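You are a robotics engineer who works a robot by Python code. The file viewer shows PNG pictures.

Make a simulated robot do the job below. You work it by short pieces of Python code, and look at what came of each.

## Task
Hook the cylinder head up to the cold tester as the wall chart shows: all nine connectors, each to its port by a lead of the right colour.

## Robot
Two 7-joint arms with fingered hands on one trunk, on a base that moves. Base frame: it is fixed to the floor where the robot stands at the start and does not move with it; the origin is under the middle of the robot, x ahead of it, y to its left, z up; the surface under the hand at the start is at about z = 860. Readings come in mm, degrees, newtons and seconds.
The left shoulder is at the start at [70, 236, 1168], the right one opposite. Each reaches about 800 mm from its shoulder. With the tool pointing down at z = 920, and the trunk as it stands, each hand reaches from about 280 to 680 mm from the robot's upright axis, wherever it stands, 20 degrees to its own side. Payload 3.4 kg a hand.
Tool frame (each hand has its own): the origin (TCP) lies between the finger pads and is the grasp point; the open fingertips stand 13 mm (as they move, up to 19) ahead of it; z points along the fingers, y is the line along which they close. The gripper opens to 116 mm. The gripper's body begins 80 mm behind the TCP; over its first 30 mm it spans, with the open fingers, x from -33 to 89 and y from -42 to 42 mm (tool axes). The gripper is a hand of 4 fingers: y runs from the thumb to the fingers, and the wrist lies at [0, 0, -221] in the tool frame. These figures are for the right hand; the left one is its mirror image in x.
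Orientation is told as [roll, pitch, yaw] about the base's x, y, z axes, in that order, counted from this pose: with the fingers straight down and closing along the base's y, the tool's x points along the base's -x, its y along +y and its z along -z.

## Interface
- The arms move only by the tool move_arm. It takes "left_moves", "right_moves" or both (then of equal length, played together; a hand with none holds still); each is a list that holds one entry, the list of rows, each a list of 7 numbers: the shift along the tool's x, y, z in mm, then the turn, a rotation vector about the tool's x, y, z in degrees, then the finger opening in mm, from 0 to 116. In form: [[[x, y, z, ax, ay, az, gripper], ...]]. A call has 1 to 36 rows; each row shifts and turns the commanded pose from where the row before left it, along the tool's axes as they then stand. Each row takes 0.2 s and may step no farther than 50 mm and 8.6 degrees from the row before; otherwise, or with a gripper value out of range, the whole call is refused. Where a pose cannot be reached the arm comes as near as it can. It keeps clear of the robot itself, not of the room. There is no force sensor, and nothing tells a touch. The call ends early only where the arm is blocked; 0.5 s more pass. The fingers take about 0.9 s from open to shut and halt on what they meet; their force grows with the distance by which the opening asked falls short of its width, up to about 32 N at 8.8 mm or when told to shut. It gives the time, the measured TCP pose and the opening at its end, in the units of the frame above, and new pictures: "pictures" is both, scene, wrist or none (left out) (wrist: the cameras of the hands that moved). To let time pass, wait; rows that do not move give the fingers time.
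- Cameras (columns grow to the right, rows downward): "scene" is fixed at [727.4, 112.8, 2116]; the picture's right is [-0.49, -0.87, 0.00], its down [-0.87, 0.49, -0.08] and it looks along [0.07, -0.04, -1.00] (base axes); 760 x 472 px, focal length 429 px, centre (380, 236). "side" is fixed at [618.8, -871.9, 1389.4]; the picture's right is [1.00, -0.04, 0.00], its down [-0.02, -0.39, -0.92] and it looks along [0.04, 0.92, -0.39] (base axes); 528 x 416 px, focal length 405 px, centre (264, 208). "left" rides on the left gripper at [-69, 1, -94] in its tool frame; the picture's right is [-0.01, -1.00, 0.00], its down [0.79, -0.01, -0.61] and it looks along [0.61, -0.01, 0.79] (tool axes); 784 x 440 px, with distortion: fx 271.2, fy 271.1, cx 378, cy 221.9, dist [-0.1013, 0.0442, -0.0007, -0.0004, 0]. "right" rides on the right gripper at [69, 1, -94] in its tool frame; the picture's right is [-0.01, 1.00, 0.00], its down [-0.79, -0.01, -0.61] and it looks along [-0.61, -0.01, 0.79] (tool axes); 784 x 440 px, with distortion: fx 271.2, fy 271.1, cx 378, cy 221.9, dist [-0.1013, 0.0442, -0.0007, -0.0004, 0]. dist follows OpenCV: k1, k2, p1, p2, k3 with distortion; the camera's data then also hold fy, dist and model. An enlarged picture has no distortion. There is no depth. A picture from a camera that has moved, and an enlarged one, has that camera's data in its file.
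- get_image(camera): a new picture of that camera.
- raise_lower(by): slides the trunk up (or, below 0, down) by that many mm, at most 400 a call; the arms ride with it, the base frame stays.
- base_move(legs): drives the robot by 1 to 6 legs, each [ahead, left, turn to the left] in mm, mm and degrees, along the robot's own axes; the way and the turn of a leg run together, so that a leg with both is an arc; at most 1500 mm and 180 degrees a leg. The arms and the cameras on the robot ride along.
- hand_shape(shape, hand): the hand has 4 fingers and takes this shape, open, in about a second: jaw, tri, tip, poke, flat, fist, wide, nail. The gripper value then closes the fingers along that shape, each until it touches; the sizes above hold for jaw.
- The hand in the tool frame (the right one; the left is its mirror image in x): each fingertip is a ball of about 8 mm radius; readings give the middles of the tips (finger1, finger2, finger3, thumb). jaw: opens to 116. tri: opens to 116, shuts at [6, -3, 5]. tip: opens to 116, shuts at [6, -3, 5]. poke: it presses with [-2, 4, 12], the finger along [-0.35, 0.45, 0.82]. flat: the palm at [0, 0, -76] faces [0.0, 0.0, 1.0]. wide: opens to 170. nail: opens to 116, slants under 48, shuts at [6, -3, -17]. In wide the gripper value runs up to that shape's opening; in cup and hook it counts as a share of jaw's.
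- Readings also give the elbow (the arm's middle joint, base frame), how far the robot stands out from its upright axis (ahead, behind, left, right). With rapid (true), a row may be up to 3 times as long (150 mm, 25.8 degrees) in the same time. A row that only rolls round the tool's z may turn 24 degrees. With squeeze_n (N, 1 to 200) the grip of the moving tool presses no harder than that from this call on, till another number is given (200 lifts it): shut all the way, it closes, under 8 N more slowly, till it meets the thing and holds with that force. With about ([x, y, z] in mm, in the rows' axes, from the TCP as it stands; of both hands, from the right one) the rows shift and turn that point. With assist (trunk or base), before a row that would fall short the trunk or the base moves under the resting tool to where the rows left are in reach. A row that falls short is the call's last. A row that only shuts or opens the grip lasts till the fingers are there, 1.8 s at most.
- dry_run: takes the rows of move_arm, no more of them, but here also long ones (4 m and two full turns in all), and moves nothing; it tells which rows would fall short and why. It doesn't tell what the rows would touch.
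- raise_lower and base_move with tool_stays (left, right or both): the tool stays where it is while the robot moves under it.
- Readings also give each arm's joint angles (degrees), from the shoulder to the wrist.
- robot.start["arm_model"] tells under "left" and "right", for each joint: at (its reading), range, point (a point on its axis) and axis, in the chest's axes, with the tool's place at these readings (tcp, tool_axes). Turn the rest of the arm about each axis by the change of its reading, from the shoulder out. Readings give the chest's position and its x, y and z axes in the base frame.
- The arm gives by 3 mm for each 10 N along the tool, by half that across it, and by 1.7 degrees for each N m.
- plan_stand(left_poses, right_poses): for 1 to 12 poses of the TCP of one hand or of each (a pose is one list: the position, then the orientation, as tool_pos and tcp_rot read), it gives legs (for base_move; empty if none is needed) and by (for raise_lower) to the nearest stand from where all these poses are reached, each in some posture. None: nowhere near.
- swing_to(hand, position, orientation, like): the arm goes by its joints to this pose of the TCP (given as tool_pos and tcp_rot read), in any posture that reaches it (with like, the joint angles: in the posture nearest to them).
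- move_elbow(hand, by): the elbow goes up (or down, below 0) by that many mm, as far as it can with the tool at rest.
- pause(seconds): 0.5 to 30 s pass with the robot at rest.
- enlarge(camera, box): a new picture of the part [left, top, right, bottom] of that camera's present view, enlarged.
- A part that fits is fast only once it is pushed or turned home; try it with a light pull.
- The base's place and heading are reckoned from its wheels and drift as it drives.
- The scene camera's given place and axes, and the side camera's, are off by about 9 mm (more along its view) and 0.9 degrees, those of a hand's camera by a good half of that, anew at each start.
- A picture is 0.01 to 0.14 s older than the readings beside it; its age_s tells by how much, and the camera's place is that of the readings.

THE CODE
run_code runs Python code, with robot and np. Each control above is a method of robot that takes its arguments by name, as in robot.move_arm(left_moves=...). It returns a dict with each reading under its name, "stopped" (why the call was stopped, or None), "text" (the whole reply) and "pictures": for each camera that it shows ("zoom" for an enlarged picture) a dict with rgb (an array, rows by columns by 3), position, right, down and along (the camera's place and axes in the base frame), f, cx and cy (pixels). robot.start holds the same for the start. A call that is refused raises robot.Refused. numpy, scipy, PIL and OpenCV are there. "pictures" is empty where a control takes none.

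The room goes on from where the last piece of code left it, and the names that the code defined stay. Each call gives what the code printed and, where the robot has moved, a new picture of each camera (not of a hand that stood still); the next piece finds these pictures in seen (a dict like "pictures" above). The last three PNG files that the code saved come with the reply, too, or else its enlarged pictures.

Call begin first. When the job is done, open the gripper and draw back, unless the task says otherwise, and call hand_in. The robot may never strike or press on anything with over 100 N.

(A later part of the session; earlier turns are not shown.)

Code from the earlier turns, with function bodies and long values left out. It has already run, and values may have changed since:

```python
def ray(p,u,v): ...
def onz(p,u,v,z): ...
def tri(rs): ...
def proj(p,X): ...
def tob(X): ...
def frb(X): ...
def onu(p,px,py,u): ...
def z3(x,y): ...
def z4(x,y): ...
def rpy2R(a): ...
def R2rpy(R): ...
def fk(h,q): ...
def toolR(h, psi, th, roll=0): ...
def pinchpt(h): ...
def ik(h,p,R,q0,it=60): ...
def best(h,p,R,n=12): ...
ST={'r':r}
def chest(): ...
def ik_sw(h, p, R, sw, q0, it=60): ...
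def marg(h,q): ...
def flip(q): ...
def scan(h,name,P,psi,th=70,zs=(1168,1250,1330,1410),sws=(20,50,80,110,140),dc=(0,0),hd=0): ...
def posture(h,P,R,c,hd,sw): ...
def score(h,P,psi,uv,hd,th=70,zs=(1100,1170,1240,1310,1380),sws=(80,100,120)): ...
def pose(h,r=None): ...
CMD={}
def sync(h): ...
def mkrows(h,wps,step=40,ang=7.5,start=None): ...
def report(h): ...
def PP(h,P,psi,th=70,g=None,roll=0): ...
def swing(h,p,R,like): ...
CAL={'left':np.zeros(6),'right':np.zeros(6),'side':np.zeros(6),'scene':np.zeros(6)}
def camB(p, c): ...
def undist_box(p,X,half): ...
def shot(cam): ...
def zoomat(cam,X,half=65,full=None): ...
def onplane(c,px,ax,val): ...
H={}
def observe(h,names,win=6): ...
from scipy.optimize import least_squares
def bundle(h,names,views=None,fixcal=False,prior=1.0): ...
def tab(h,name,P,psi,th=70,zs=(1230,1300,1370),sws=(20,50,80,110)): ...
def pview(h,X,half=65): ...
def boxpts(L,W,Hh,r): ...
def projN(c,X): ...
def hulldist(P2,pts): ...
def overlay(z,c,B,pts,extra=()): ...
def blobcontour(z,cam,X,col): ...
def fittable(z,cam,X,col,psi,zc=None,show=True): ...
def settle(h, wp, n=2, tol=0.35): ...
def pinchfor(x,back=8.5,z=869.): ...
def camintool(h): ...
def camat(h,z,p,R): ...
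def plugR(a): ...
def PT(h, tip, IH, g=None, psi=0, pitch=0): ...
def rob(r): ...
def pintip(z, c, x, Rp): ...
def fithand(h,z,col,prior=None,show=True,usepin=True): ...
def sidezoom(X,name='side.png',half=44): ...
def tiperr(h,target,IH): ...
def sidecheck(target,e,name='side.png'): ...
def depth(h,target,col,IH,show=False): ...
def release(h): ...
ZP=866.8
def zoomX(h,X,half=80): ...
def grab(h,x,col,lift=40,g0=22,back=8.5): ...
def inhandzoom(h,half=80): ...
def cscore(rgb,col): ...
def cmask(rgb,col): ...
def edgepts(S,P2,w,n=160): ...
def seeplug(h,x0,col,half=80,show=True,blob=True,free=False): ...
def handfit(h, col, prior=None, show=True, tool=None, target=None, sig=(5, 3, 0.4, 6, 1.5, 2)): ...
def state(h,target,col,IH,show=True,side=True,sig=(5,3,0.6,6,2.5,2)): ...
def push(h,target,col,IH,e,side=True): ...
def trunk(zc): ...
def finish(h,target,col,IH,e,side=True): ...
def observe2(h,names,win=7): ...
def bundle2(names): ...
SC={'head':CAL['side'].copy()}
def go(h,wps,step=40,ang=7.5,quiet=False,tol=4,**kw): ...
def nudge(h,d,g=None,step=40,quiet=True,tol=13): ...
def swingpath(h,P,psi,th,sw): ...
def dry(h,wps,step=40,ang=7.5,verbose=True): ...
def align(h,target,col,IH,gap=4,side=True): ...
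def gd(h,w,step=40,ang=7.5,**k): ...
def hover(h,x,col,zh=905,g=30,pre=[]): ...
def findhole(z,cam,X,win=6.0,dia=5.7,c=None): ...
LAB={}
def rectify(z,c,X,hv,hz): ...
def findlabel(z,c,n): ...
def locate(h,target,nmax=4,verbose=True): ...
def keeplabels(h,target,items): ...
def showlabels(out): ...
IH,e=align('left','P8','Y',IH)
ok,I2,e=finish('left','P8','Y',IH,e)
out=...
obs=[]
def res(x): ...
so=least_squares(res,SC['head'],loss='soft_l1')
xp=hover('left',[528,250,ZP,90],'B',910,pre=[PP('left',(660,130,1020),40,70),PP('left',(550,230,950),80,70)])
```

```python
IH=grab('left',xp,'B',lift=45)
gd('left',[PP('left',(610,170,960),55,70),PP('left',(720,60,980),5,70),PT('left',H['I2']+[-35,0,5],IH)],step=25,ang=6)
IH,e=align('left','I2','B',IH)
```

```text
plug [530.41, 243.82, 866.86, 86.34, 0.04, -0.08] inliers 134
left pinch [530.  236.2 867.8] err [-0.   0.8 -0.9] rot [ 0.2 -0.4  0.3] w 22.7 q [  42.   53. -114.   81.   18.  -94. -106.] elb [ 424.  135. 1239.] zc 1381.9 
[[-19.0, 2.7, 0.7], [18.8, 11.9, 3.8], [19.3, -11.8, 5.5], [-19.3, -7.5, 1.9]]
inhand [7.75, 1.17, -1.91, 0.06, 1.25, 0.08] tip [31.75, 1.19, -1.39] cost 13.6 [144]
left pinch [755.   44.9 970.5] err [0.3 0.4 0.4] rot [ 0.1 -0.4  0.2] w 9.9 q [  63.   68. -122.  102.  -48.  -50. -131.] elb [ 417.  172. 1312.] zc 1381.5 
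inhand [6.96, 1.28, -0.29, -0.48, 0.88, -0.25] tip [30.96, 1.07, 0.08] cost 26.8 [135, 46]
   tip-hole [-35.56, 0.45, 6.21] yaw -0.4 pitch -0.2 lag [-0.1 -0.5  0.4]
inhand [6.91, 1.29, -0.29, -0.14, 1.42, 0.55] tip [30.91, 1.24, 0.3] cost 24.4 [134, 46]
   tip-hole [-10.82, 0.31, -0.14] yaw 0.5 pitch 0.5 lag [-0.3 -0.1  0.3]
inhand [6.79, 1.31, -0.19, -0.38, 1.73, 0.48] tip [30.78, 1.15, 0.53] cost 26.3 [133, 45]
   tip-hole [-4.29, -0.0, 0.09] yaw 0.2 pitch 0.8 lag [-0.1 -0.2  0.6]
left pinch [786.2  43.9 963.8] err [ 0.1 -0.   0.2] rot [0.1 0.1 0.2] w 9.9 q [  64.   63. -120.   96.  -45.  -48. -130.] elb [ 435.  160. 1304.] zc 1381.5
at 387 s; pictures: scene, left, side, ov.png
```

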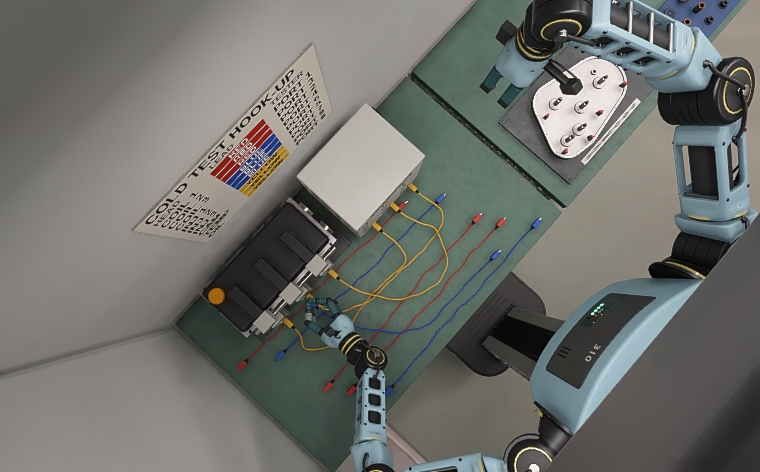

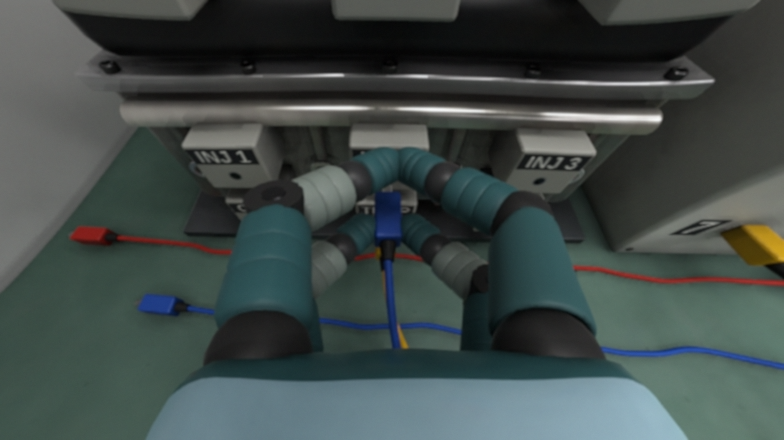

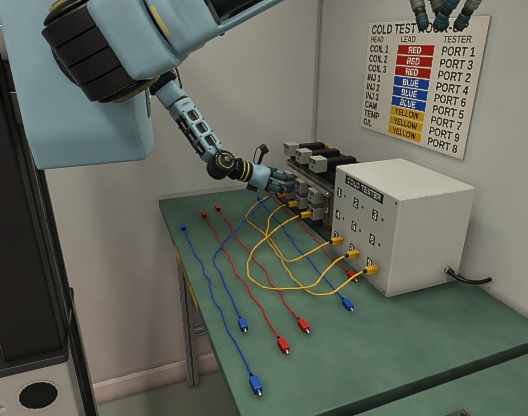

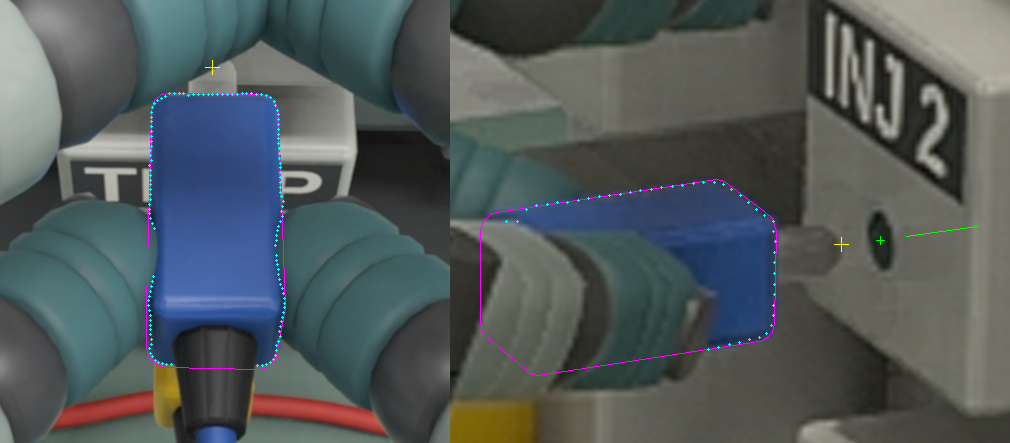

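```python
ok,I2,e=finish('left','I2','B',IH,e)
if ok:
    w=[PP('left',(650,70,1020),40,70),PP('left',(520,80,950),75,62),PP('left',pinchfor(np.array([487,88,ZP,90.]),z=900),90,70,30)]
    print(dry('left',w))
    cp,cR=chest();np.set_printoptions(precision=0);tab('left','B3',(487,80,869),90,zs=(1385,1430),sws=(80,100,120,130));np.set_printoptions(precision=1)
```

```text
inhand [6.57, 1.25, -0.2, -0.46, 1.75, 0.17] tip [30.56, 1.05, 0.53] cost 27.6 [134, 45]
   tip-hole [1.74, -0.08, 0.3] yaw 0.2 pitch 0.8 lag [ 1.4 -0.2  0.3]
inhand [6.07, 1.27, 0.14, -0.36, 2.73, 0.38] tip [30.04, 1.12, 1.28] cost 27.7 [133, 43]
   tip-hole [4.93, 0.02, 0.25] yaw 0.2 pitch 1.6 lag [ 3.7 -0.3  1.4]
inhand [5.8, 1.25, 0.29, -0.48, 2.65, 0.45] tip [29.77, 1.05, 1.4] cost 27.6 [131, 43]
   tip-hole [6.28, 0.08, 0.04] yaw 0.1 pitch 1.5 lag [ 6.1 -0.4  1.9]
inhand [6.02, 1.28, -0.05, -0.39, 0.86, 0.58] tip [30.01, 1.12, 0.3] cost 26.8 [131, 43]
   tip-hole [10.5, 0.1, -0.25] yaw 0.2 pitch -0.3 lag [ 4.6 -0.4  1.2]
inhand [7.08, 1.24, -0.13, -0.23, 0.96, 0.88] tip [31.08, 1.14, 0.27] cost 29.0 [136, 46]
   tip-hole [10.48, 0.19, -0.23] yaw 0.4 pitch 0.1 lag [-1.9 -0.4  0.9]
HOME
left pinch [ 744.1   44.8 1023.7] err [ 0.3  0.9 -0.2] rot [-0.  -0.1  0.2] w 26.8 q [  69.   78. -121.  114.  -43.  -48. -140.] elb [ 382.  189. 1341.] zc 1382.0 
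every row is in reach 14
True
B3
  1385  |   28   39  -98   86   15 -118  257 |   45   34 -122   86   36 -112  270 |   57   24 -142   86   54 -103  279 |   61   18 -150   86   62  -97  283
  1430  |   25   31  -97   72   14 -111  257 |   38   27 -120   72   34 -106  267 |   49   20 -140   72   52  -98  276 |   52   15 -149   72   61  -94  279
at 407 s; pictures: scene, left, side, ov.png
```

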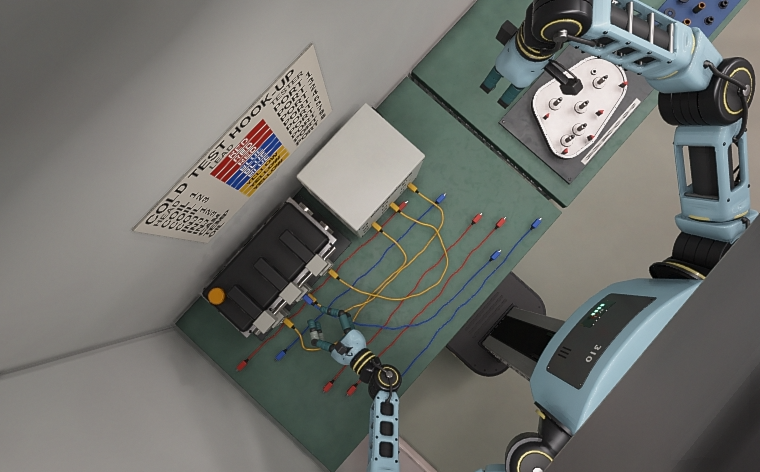

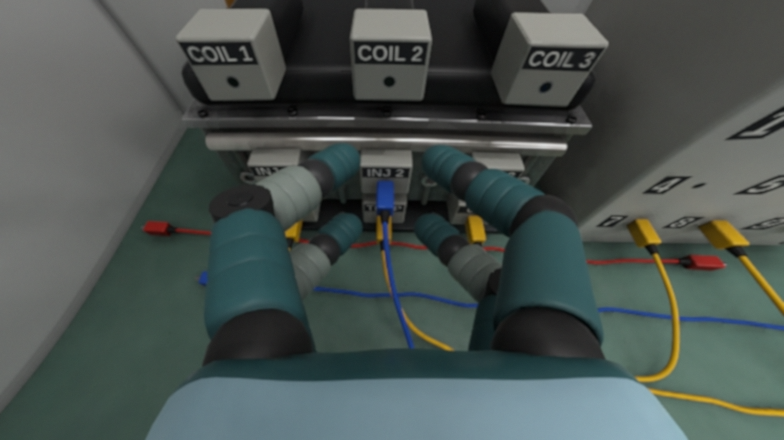

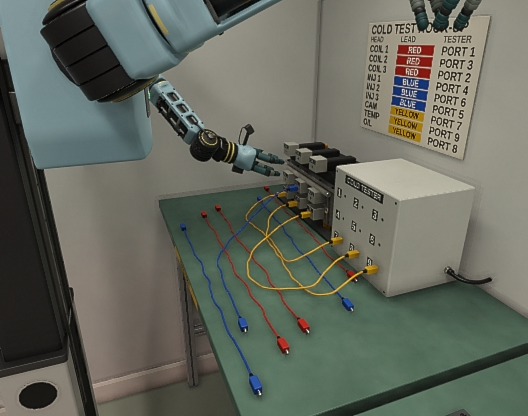

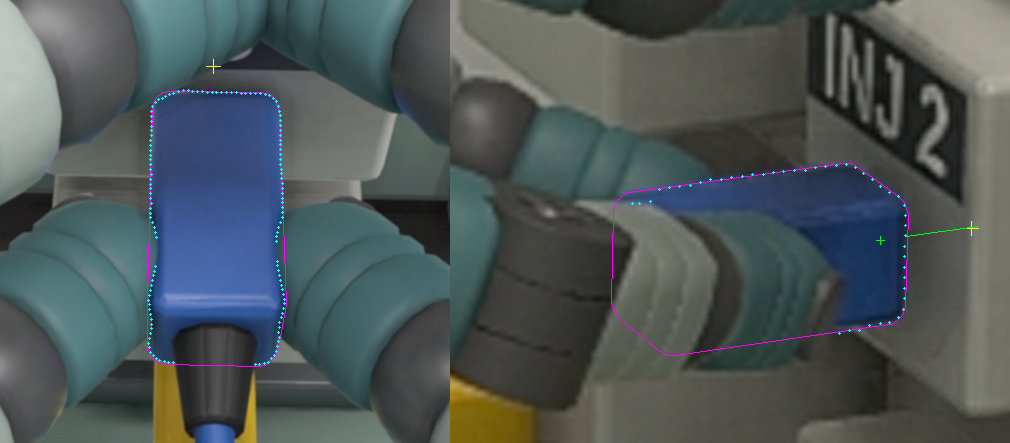

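```python
gd('left',[PP('left',(715,-120,1090),0,72,30)])
trunk(1285)
xp=hover('left',[495,-395,ZP,-92],'B',910,pre=[PP('left',(660,-280,990),-45,85,30),PP('left',(520,-370,945),-85,82,30)])
```

```text
left pinch [ 714.9 -117.8 1088.5] err [-0.2  2.2 -1.5] rot [ 0.1 -0.3  0.2] w 30.6 q [  69.   60. -117.  133.  -27.  -79. -159.] elb [ 457.  150. 1312.] zc 1382.1 
left pinch [ 713.7 -118.8  991.2] err [-1.4  1.1 -1.7] rot [ 0.1 -0.3  0.2] w 30.6 q [  70.   59. -118.  133.  -27.  -79. -159.] elb [ 457.  152. 1218.] zc 1284.6 
right pinch [ 788.8 -513.8 1310.3] err [-0.9 -0.   1. ] rot [0. 0. 0.] w 13.9 q [117.  30. -87.  63. -75. 115. 127.] elb [ 534. -659. 1404.] zc 1284.6 
left pinch [ 494.5 -385.8  909.2] err [-0.7  0.8 -0.8] rot [-0.1  0.   0. ] w 30.6 q [  66.   36. -126.  116. -102.  -12. -120.] elb [ 518.   72. 1177.] zc 1283.9 
plug [499.09, -400.21, 866.84, -93.47, 0.01, 0.04] inliers 142
at 414 s; pictures: scene, right, left, side, ov.png
```

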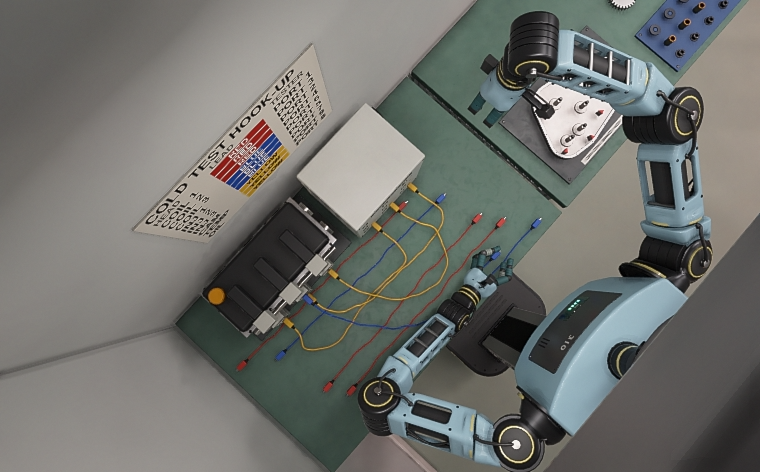

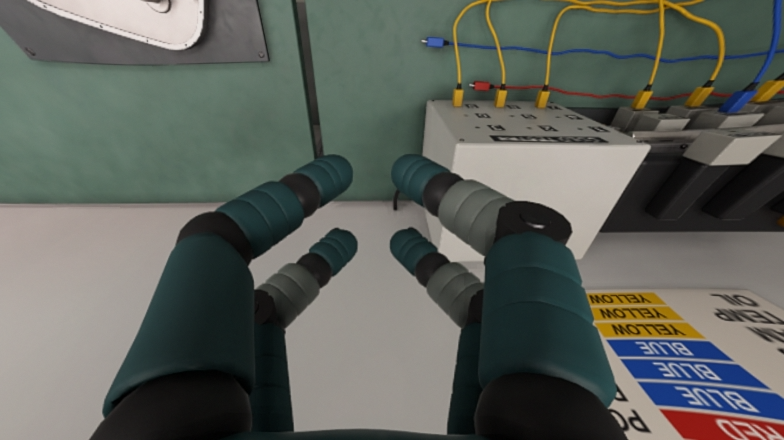

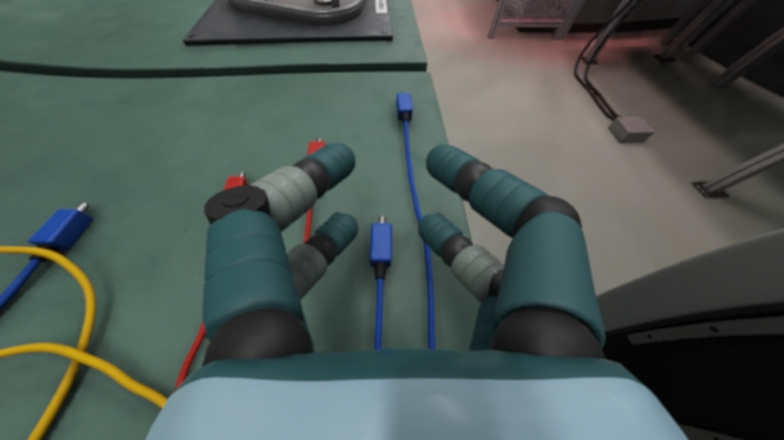

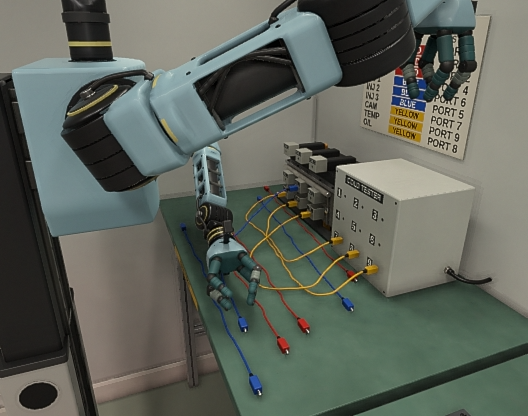

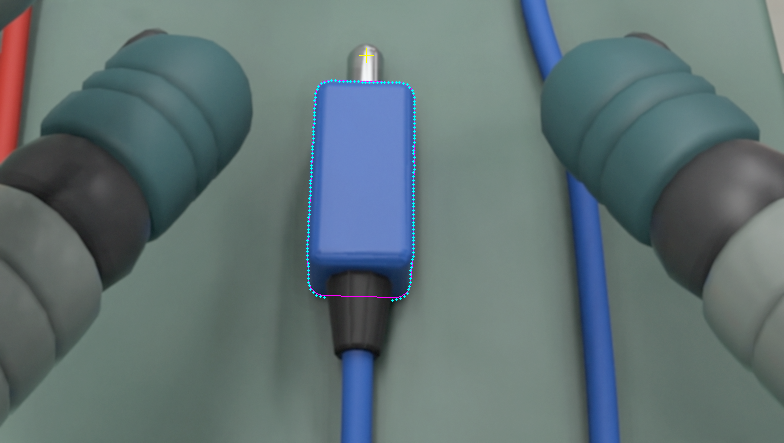

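```python
r=robot.move_elbow(hand='left',by=40);ST['r']=r;report('left')
IH=grab('left',xp,'B',lift=30)
gd('left',[PP('left',(520,-395,950),-88,88),PP('left',(600,-400,985),-60,88),PP('left',(725,-380,995),-8,85),PT('left',H['P6']+[-35,0,8],IH)],step=25,ang=6)
IH,e=align('left','P6','B',IH)
```

```text
left pinch [ 494.3 -385.6  909.5] err [-1.   1.  -0.5] rot [-0.1  0.   0.1] w 30.6 q [  80.   25. -141.  116.  -87.  -27. -124.] elb [ 559.   28. 1219.] zc 1284.2 
plug [500.32, -400.1, 866.88, -93.62, 0.06, -0.0] inliers 141
left pinch [ 499.8 -391.   867.1] err [-1.1  0.6 -1.6] rot [ 0.1 -0.1  0.1] w 23.2 q [  73.   23. -139.  106. -100.  -27. -114.] elb [ 551.   16. 1185.] zc 1285.3 
[[-18.5, 8.9, 3.9], [19.3, 12.2, 4.5], [18.6, -15.4, 6.3], [-19.0, -10.4, 4.8]]
inhand [9.76, 1.9, -1.46, -3.7, 1.79, -1.36] tip [33.69, 0.35, -0.71] cost 10.8 [144]
left pinch [ 751.3 -372.3  981.7] err [-0.9  2.3 -1.5] rot [ 0.   0.1 -0.2] w 4.0 q [  62.    3. -102.   93.   -5.  -95. -167.] elb [ 553.  -88. 1151.] zc 1285.6 
inhand [8.2, 1.07, 0.63, -0.46, 1.45, 1.35] tip [32.19, 0.88, 1.24] cost 34.1 [131, 48]
   tip-hole [-36.27, 3.99, 8.74] yaw 3.1 pitch -0.4 lag [-0.2 -3.6  1.2]
inhand [8.23, 1.16, 0.67, -0.44, 1.89, 1.37] tip [32.21, 0.98, 1.46] cost 35.9 [132, 48]
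   tip-hole [-11.33, 4.65, -1.04] yaw 0.0 pitch 0.5 lag [ 0.4 -4.5  1.3]
Traceback (most recent call last):
  File "code69", line 5, in <module>
    IH,e=align('left','P6','B',IH)
         ~~~~~^^^^^^^^^^^^^^^^^^^^
  File "code55", line 8, in align
    assert np.abs(d-[7,0,0]).max()<3.5,'unexpected offset'
           ^^^^^^^^^^^^^^^^^^^^^^^^^^^
AssertionError: unexpected offset
at 427 s; pictures: scene, left, side, ov.png
```

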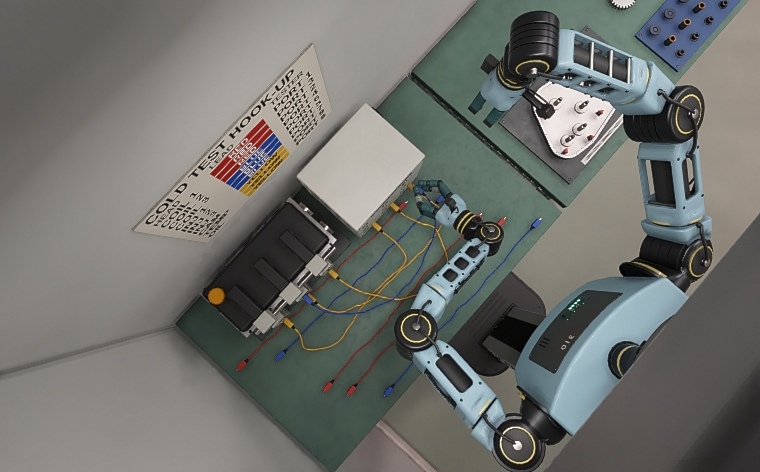

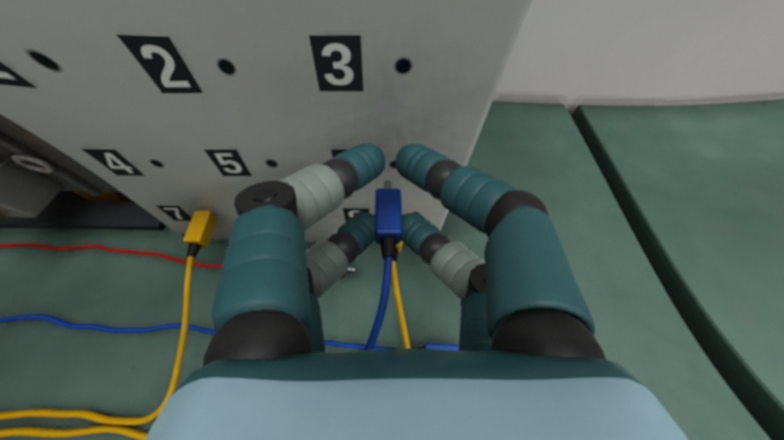

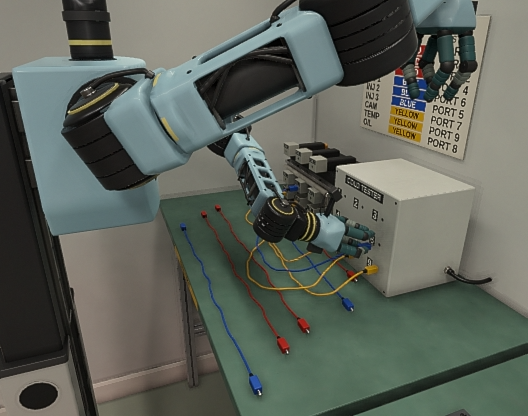

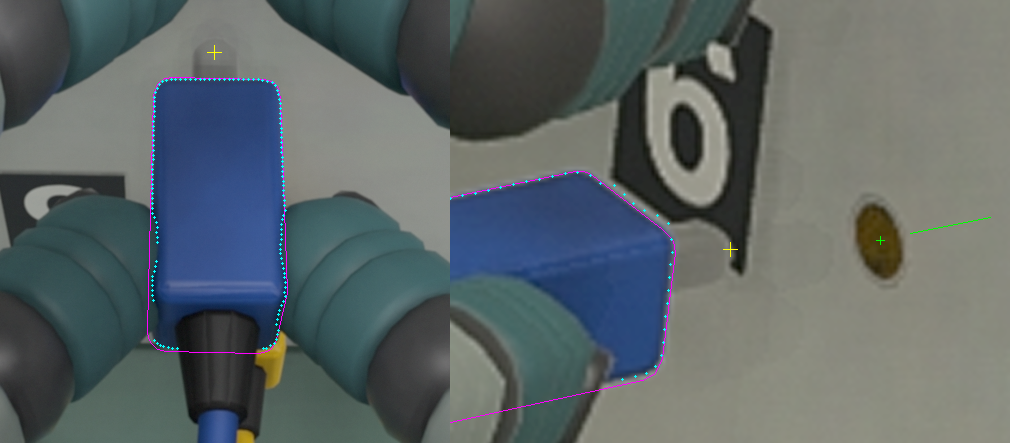

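```python
print(ST['r']['left_fingertips'],ST['r']['left_gripper_width'])
nudge('left',[-8,-4.6,1.0],0);print(ST['r']['left_fingertips'],ST['r']['left_gripper_width'])
IH,e=state('left','P6','B',IH)
```

```text
[[-19.4, 10.1, 4.3], [19.3, 12.1, 5.1], [19.3, -12.5, 5.5], [-19.0, -10.4, 4.8]] 4.0
[[-18.7, 4.7, 4.0], [19.3, 12.1, 5.1], [19.8, -10.8, 5.7], [-18.5, -3.8, 3.5]] 1.1
inhand [7.99, 1.56, 0.96, -0.65, 3.14, 1.67] tip [31.96, 1.29, 2.27] cost 38.3 [135, 49]
   tip-hole [-19.01, -0.44, 1.01] yaw -0.2 pitch 1.7 lag [-0.2 -3.7  1. ]
at 428 s; pictures: scene, left, side, ov.png
```

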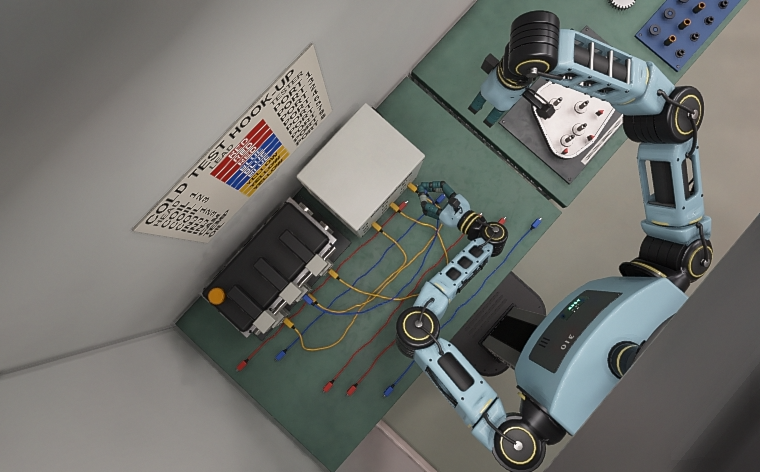

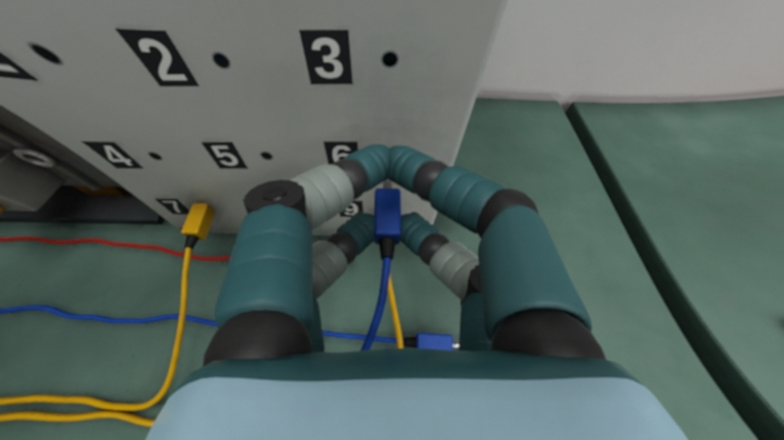

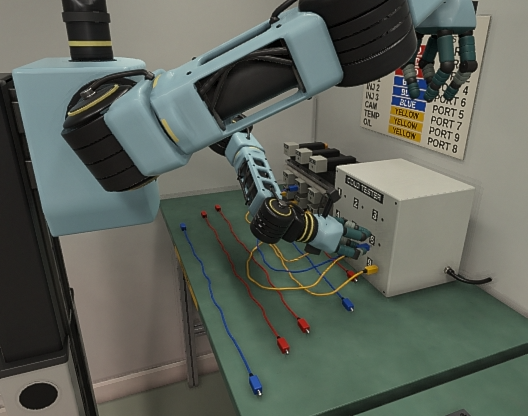

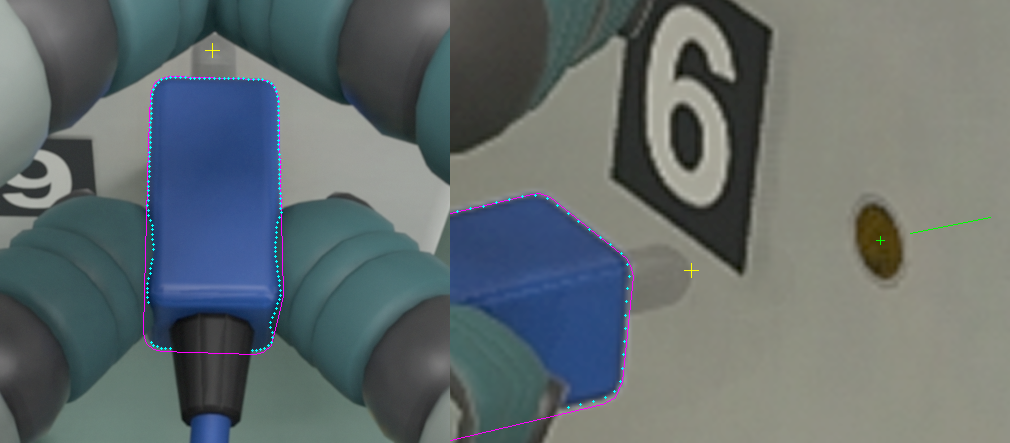

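```python
def state(h,target,col,IH,show=True,side=True,sig=(5,3,0.8,6,2.5,2)):
    p,R=locate(h,target,verbose=False);I2=handfit(h,col,IH['x'],show,(p,R) if side else None,target,sig)
    e=p+R@I2['tip']-H[target];d=R@I2['R'][:,0];I2['lag']=CMD[h][0]-p
    print('   tip-hole',e.round(2).tolist(),'yaw %.1f pitch %.1f'%(np.degrees(np.arctan2(d[1],d[0])),np.degrees(np.arcsin(d[2]))),'lag',(CMD[h][0]-p).round(1))
    return I2,e
def align(h,target,col,IH,gap=4,side=True):
    CAL['side']=SC['tester' if target[0]=='P' else 'head']
    IH,e=state(h,target,col,IH,True,side)
    assert np.abs(IH['x'][3:]).max()<8 and e[0]<-15 and np.abs(IH['lag']).max()<6,'check the plug'
    go(h,[PT(h,H[target]+[-gap-7,0,0]+IH['lag'],IH)],step=15,quiet=True,tol=6)
    IH,e=state(h,target,col,IH,True,side);d=np.array([-gap,0,0.1])-e
    assert np.abs(d-[7,0,0]).max()<3.5,'unexpected offset'
    nudge(h,d,tol=6)
    IH,e=state(h,target,col,IH,True,side);report(h);return IH,e
IH,e=align('left','P6','B',IH)
```

```text
inhand [7.97, 1.54, 1.01, -0.54, 2.97, 1.59] tip [31.94, 1.31, 2.25] cost 32.1 [136, 49]
   tip-hole [-19.03, -0.42, 0.99] yaw -0.1 pitch 1.5 lag [-0.2 -3.7  1. ]
inhand [7.81, 1.54, 1.1, -1.4, 3.73, 1.12] tip [31.75, 0.96, 2.66] cost 33.2 [123, 49]
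   tip-hole [-11.91, -0.68, 0.68] yaw -0.8 pitch 0.9 lag [ 0.6 -3.4  0.8]
inhand [7.63, 1.55, 1.22, -0.86, 3.97, 1.79] tip [31.57, 1.2, 2.88] cost 35.1 [120, 49]
   tip-hole [-3.79, 0.31, 0.14] yaw -0.3 pitch 1.2 lag [ 0.2 -3.5  1. ]
left pinch [ 784.7 -375.   971.4] err [-0.9  1.7 -1.9] rot [-0.  -0.2  0.1] w 1.7 q [  71.    2. -109.   88.    3.  -86. -161.] elb [ 570.  -91. 1184.] zc 1284.3
at 429 s; pictures: scene, left, side, ov.png
```

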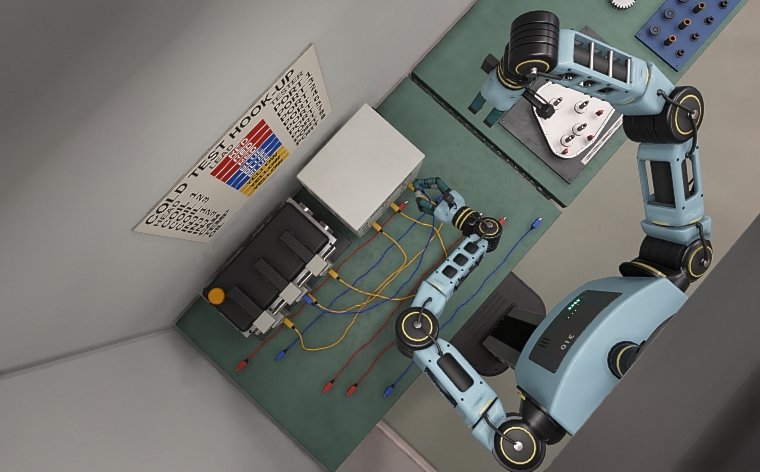

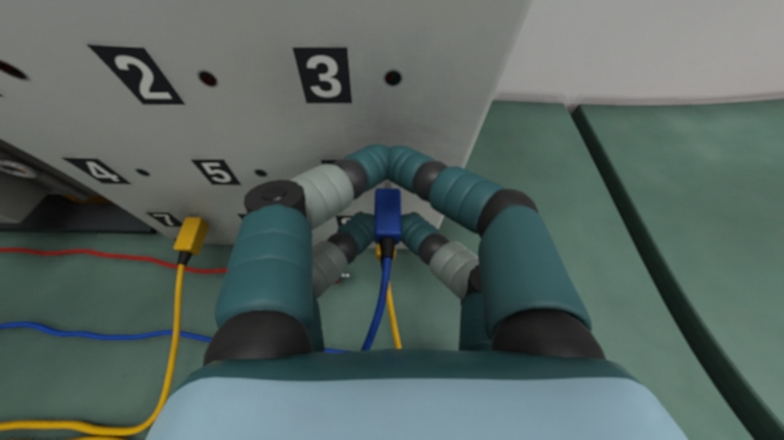

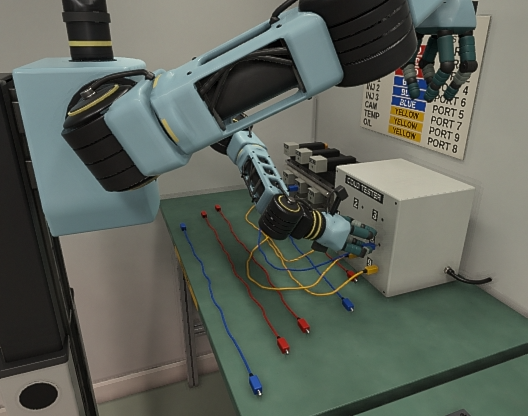

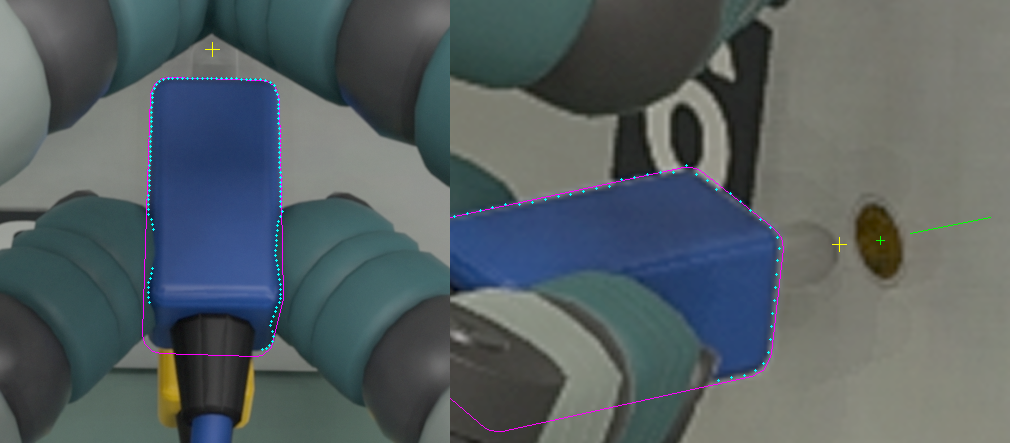

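```python
ok,I2,e=finish('left','P6','B',IH,e)
```

```text
inhand [7.64, 1.5, 1.13, -0.45, 3.18, 1.52] tip [31.61, 1.32, 2.46] cost 34.2 [129, 48]
   tip-hole [2.08, 0.26, -0.35] yaw 0.0 pitch 0.4 lag [ 1.6 -3.6  1.1]
inhand [7.26, 1.6, 0.94, -0.21, 1.69, 1.43] tip [31.25, 1.51, 1.65] cost 32.5 [124, 47]
   tip-hole [5.19, 0.16, -0.56] yaw 0.3 pitch -1.3 lag [ 4.1 -3.3  0.7]
inhand [6.95, 1.63, 0.99, 0.07, 1.49, 1.28] tip [30.94, 1.66, 1.61] cost 34.7 [129, 47]
   tip-hole [6.49, 0.21, -0.47] yaw 0.6 pitch -1.7 lag [ 6.4 -3.2  0.7]
inhand [7.18, 1.55, 0.98, -0.33, 1.51, 1.49] tip [31.17, 1.42, 1.62] cost 33.6 [131, 47]
   tip-hole [7.84, 0.23, -0.61] yaw 0.2 pitch -1.6 lag [ 7.8 -3.4  1. ]
inhand [7.16, 1.52, 0.96, -0.18, 1.59, 1.38] tip [31.15, 1.45, 1.63] cost 33.2 [129, 47]
   tip-hole [7.95, 0.29, -0.54] yaw 0.3 pitch -1.5 lag [ 9.7 -3.5  1. ]
inhand [7.05, 1.58, 1.03, -1.12, 1.81, 1.06] tip [31.03, 1.11, 1.79] cost 30.9 [118, 47]
   tip-hole [8.14, 0.03, -0.43] yaw -0.6 pitch -1.2 lag [10.9 -3.5  1.2]
inhand [7.11, 1.51, 1.0, -1.23, 1.81, 1.05] tip [31.09, 0.99, 1.76] cost 32.6 [129, 47]
   tip-hole [8.35, 0.05, -0.5] yaw -0.7 pitch -1.2 lag [12.3 -3.7  1.3]
NOT HOME
at 435 s; pictures: scene, right, left, side, ov.png
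```

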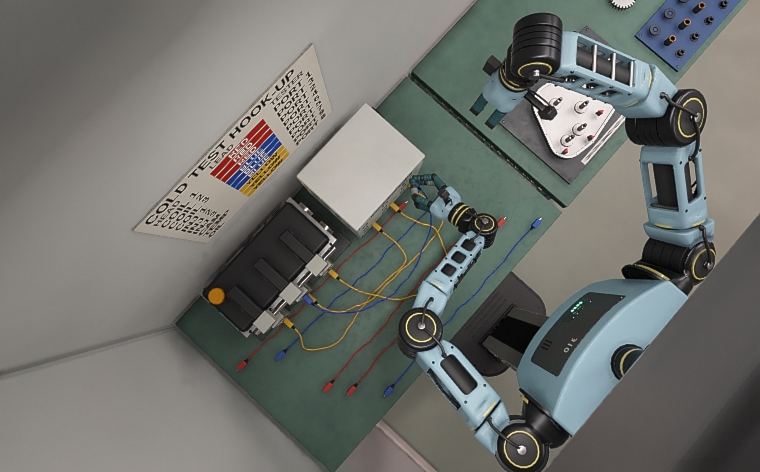

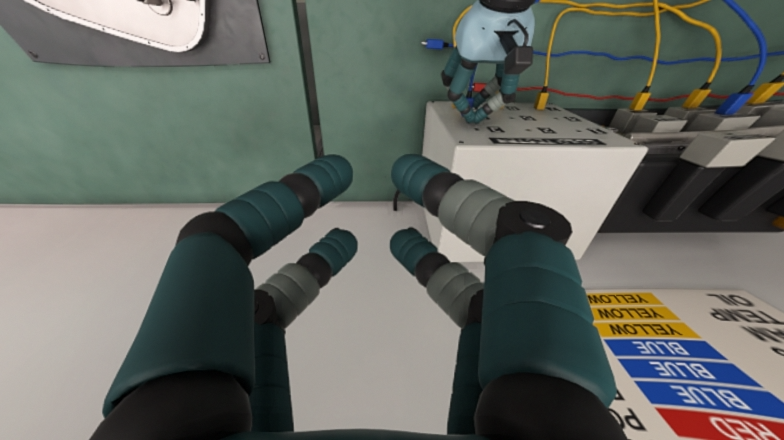

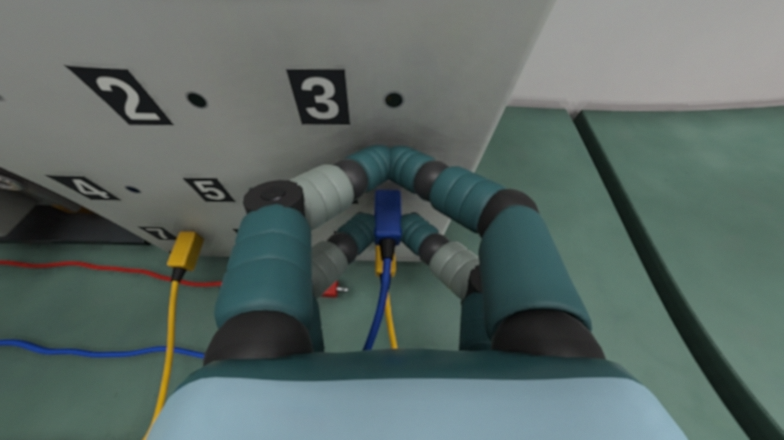

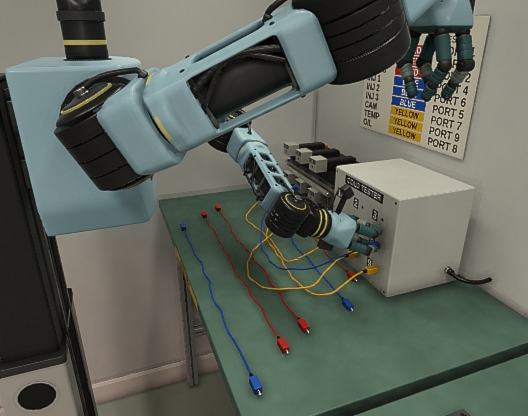

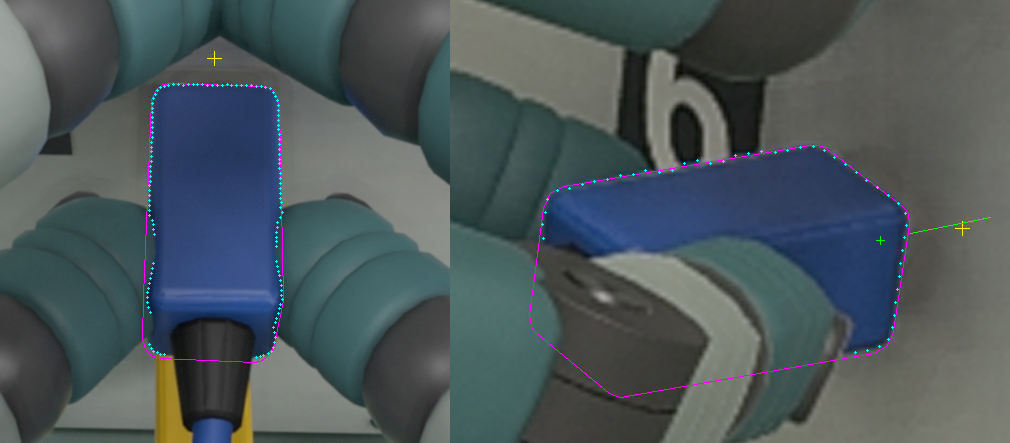

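```python
nudge('left',[-12.3,0,-0.8],step=4)
I2,e=state('left','P6','B',I2)
nudge('left',[-1.5,0,0],22)
nudge('left',[-4,0,0])
p,R=locate('left','P6');lag=CMD['left'][0]-p
tgt=H['P6']+[e[0]-24-8.5,0,0.3]+lag
print(tgt,CMD['left'][0]+CMD['left'][1]@pinchpt('left'))
go('left',[PP('left',tgt+[-2,0,0],0,76,22)],tol=6,ang=3)
sidecheck('P6',None)
```

```text
inhand [7.57, 1.44, 1.23, -0.22, 2.85, 1.36] tip [31.54, 1.35, 2.43] cost 34.5 [132, 47]
   tip-hole [8.51, 0.32, -0.55] yaw 0.2 pitch -0.0 lag [ 0.3 -3.6  1.3]
locate ['P3', 'LP3', 'P2', 'LP2', 'P4', 'LP4'] [1.08, 3.07, -0.27, -0.08, -0.05, -0.05] cost 1.8
[ 797.  -375.9  974.3] [ 792.6 -376.9  973.4]
left pinch [ 793.6 -373.2  972.4] err [-1.4  2.6 -2. ] rot [ 0.1 -0.   0.1] w 22.7 q [  70.   -0. -114.   85.   -5.  -87. -155.] elb [ 565.  -99. 1182.] zc 1286.5
at 439 s; pictures: scene, right, left, side, ov.png, side.png
```

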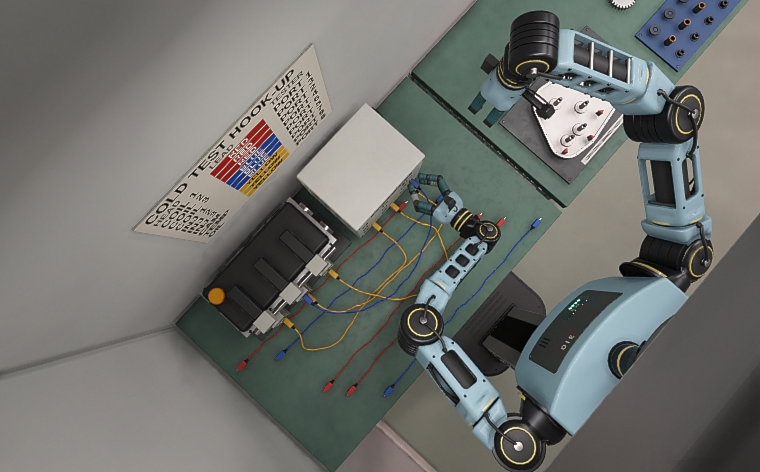

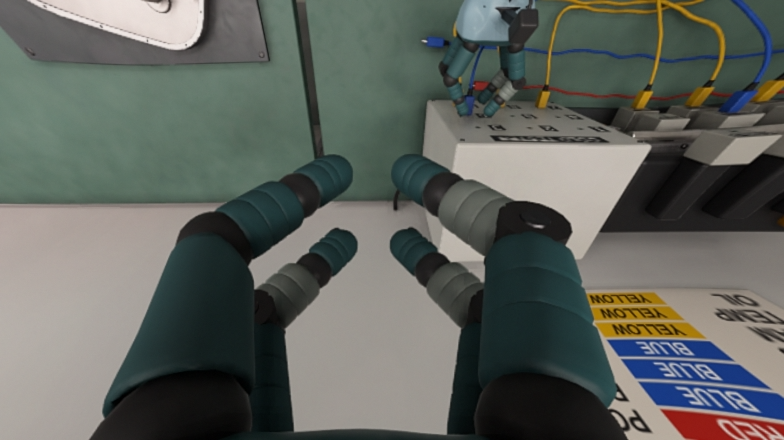

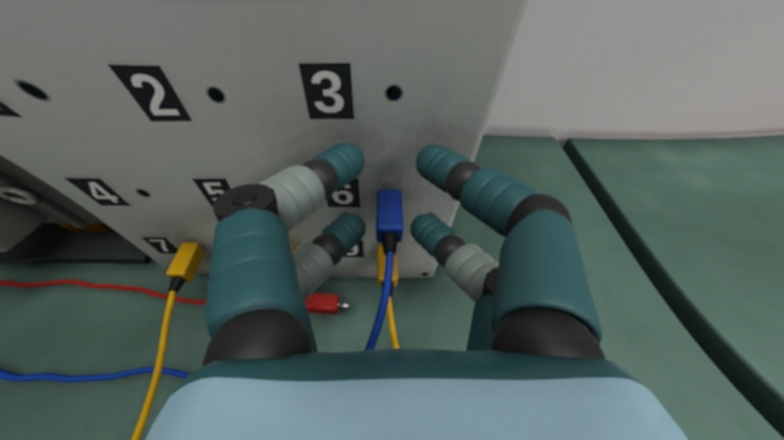

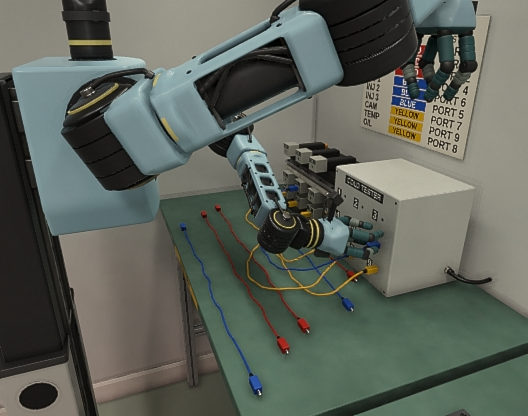

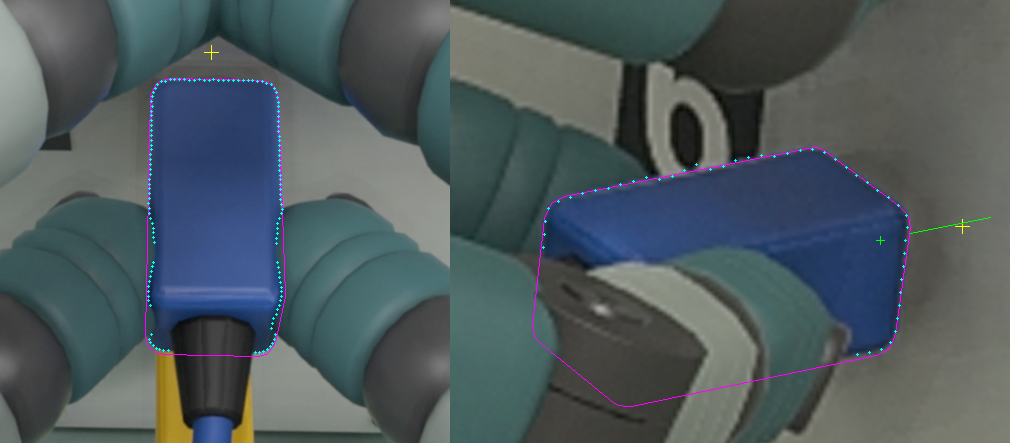

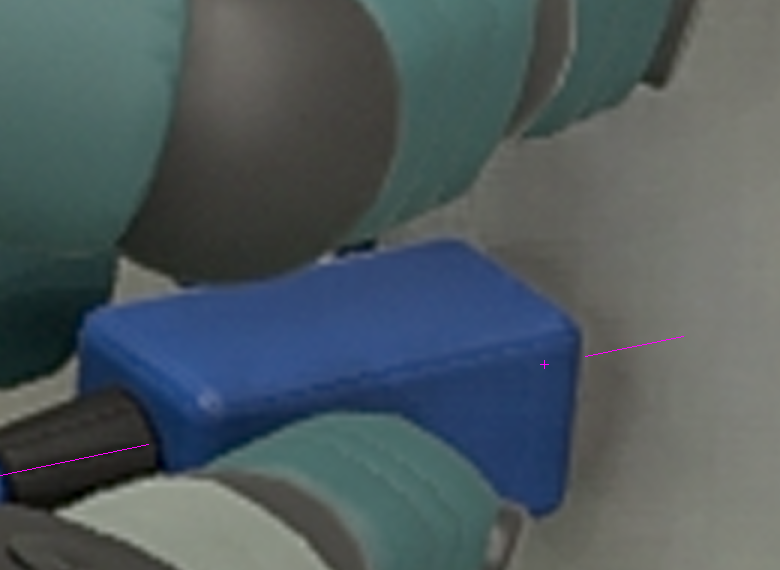

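```python
nudge('left',[2,-0.5,0.5]);nudge('left',[0,0,0],4);print(ST['r']['left_fingertips'],ST['r']['left_gripper_width'])
I3=dict(I2);I3['x']=np.array([8.,1.3,-1,0,-5,0])
sg=(5,3,2,6,8,2)
I3,e=state('left','P6','B',I3,sig=sg)
for d in [3,2.5,2]:
    nudge('left',[d,0,0],step=2);I3,e=state('left','P6','B',I3,sig=sg)
```

```text
[[-19.7, 3.7, 0.7], [19.1, 11.6, 4.0], [18.5, -11.4, 4.1], [-19.0, -5.3, 0.8]] 10.3
inhand [7.38, 0.76, -1.75, 0.09, -5.46, 0.9] tip [31.27, 0.8, -4.03] cost 18.9 [100, 50]
   tip-hole [8.42, 0.29, -0.23] yaw 0.1 pitch 0.6 lag [-0.8 -3.8  0.9]
inhand [6.88, 0.75, -1.66, 0.02, -6.02, 0.88] tip [30.74, 0.76, -4.18] cost 19.2 [101, 49]
   tip-hole [8.42, 0.32, -0.3] yaw 0.1 pitch 0.0 lag [ 1.7 -3.9  0.7]
inhand [6.55, 0.88, -1.59, 0.16, -5.79, 0.92] tip [30.43, 0.95, -4.02] cost 20.3 [104, 48]
   tip-hole [8.52, 0.34, -0.32] yaw 0.2 pitch 0.1 lag [ 3.7 -3.7  0.8]
inhand [6.22, 0.95, -1.61, 0.44, -5.68, 0.78] tip [30.1, 1.14, -3.99] cost 22.0 [105, 48]
   tip-hole [8.68, 0.28, -0.18] yaw 0.5 pitch 0.0 lag [ 5.2 -3.5  0.6]
at 454 s; pictures: scene, left, side, ov.png
```

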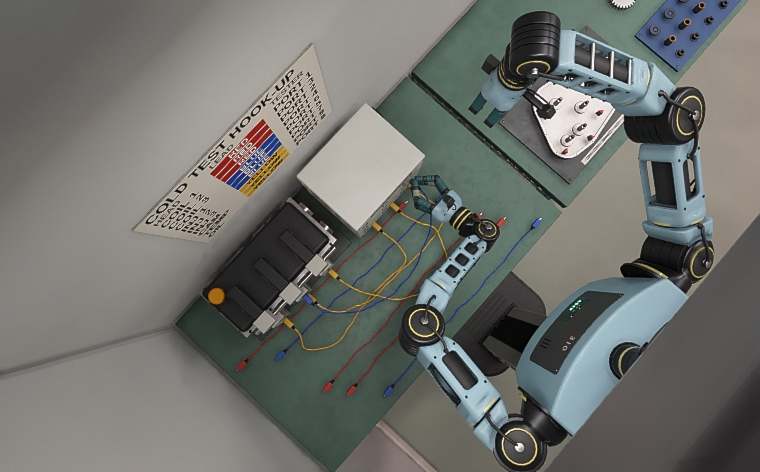

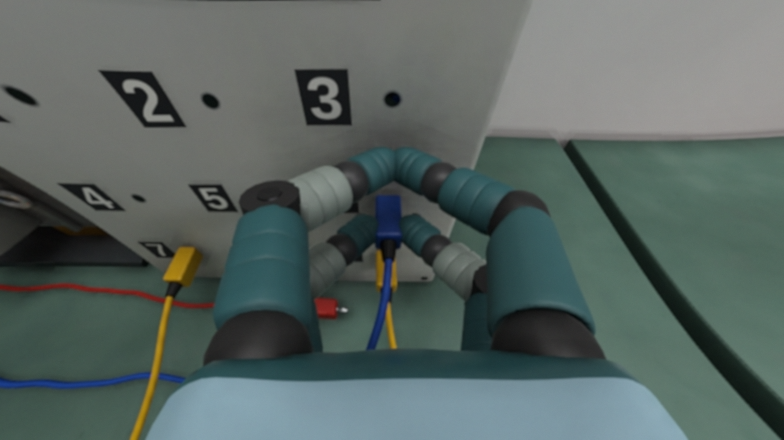

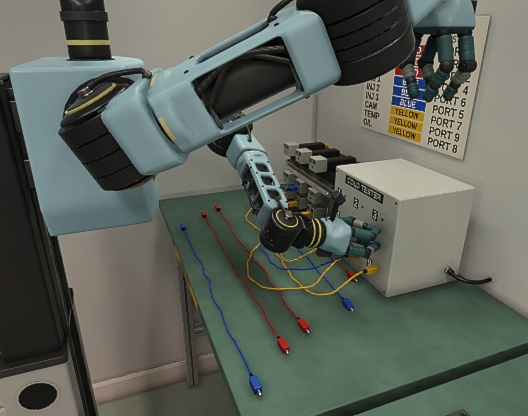

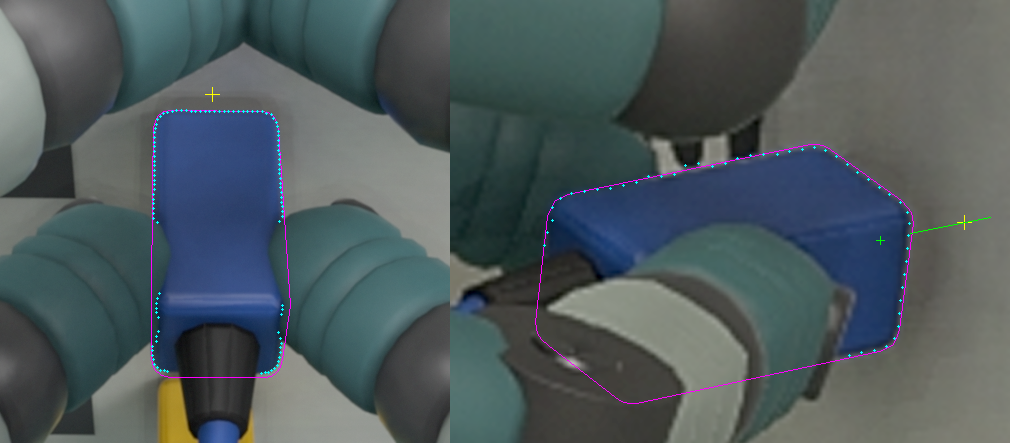

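```python
tot=7.5
for d in [1.5,1.5]:
    nudge('left',[d,0,0],step=2);tot+=d;I3,e=state('left','P6','B',I3,sig=sg)
    if e[0]>9.8: break
```

```text
inhand [6.4, 1.06, -2.02, -0.42, -5.58, -0.2] tip [30.28, 0.89, -4.35] cost 24.7 [104, 48]
   tip-hole [10.4, -0.16, -0.02] yaw -0.3 pitch 0.2 lag [ 5.2 -3.3  0.1]
at 459 s; pictures: scene, side, ov.png
```

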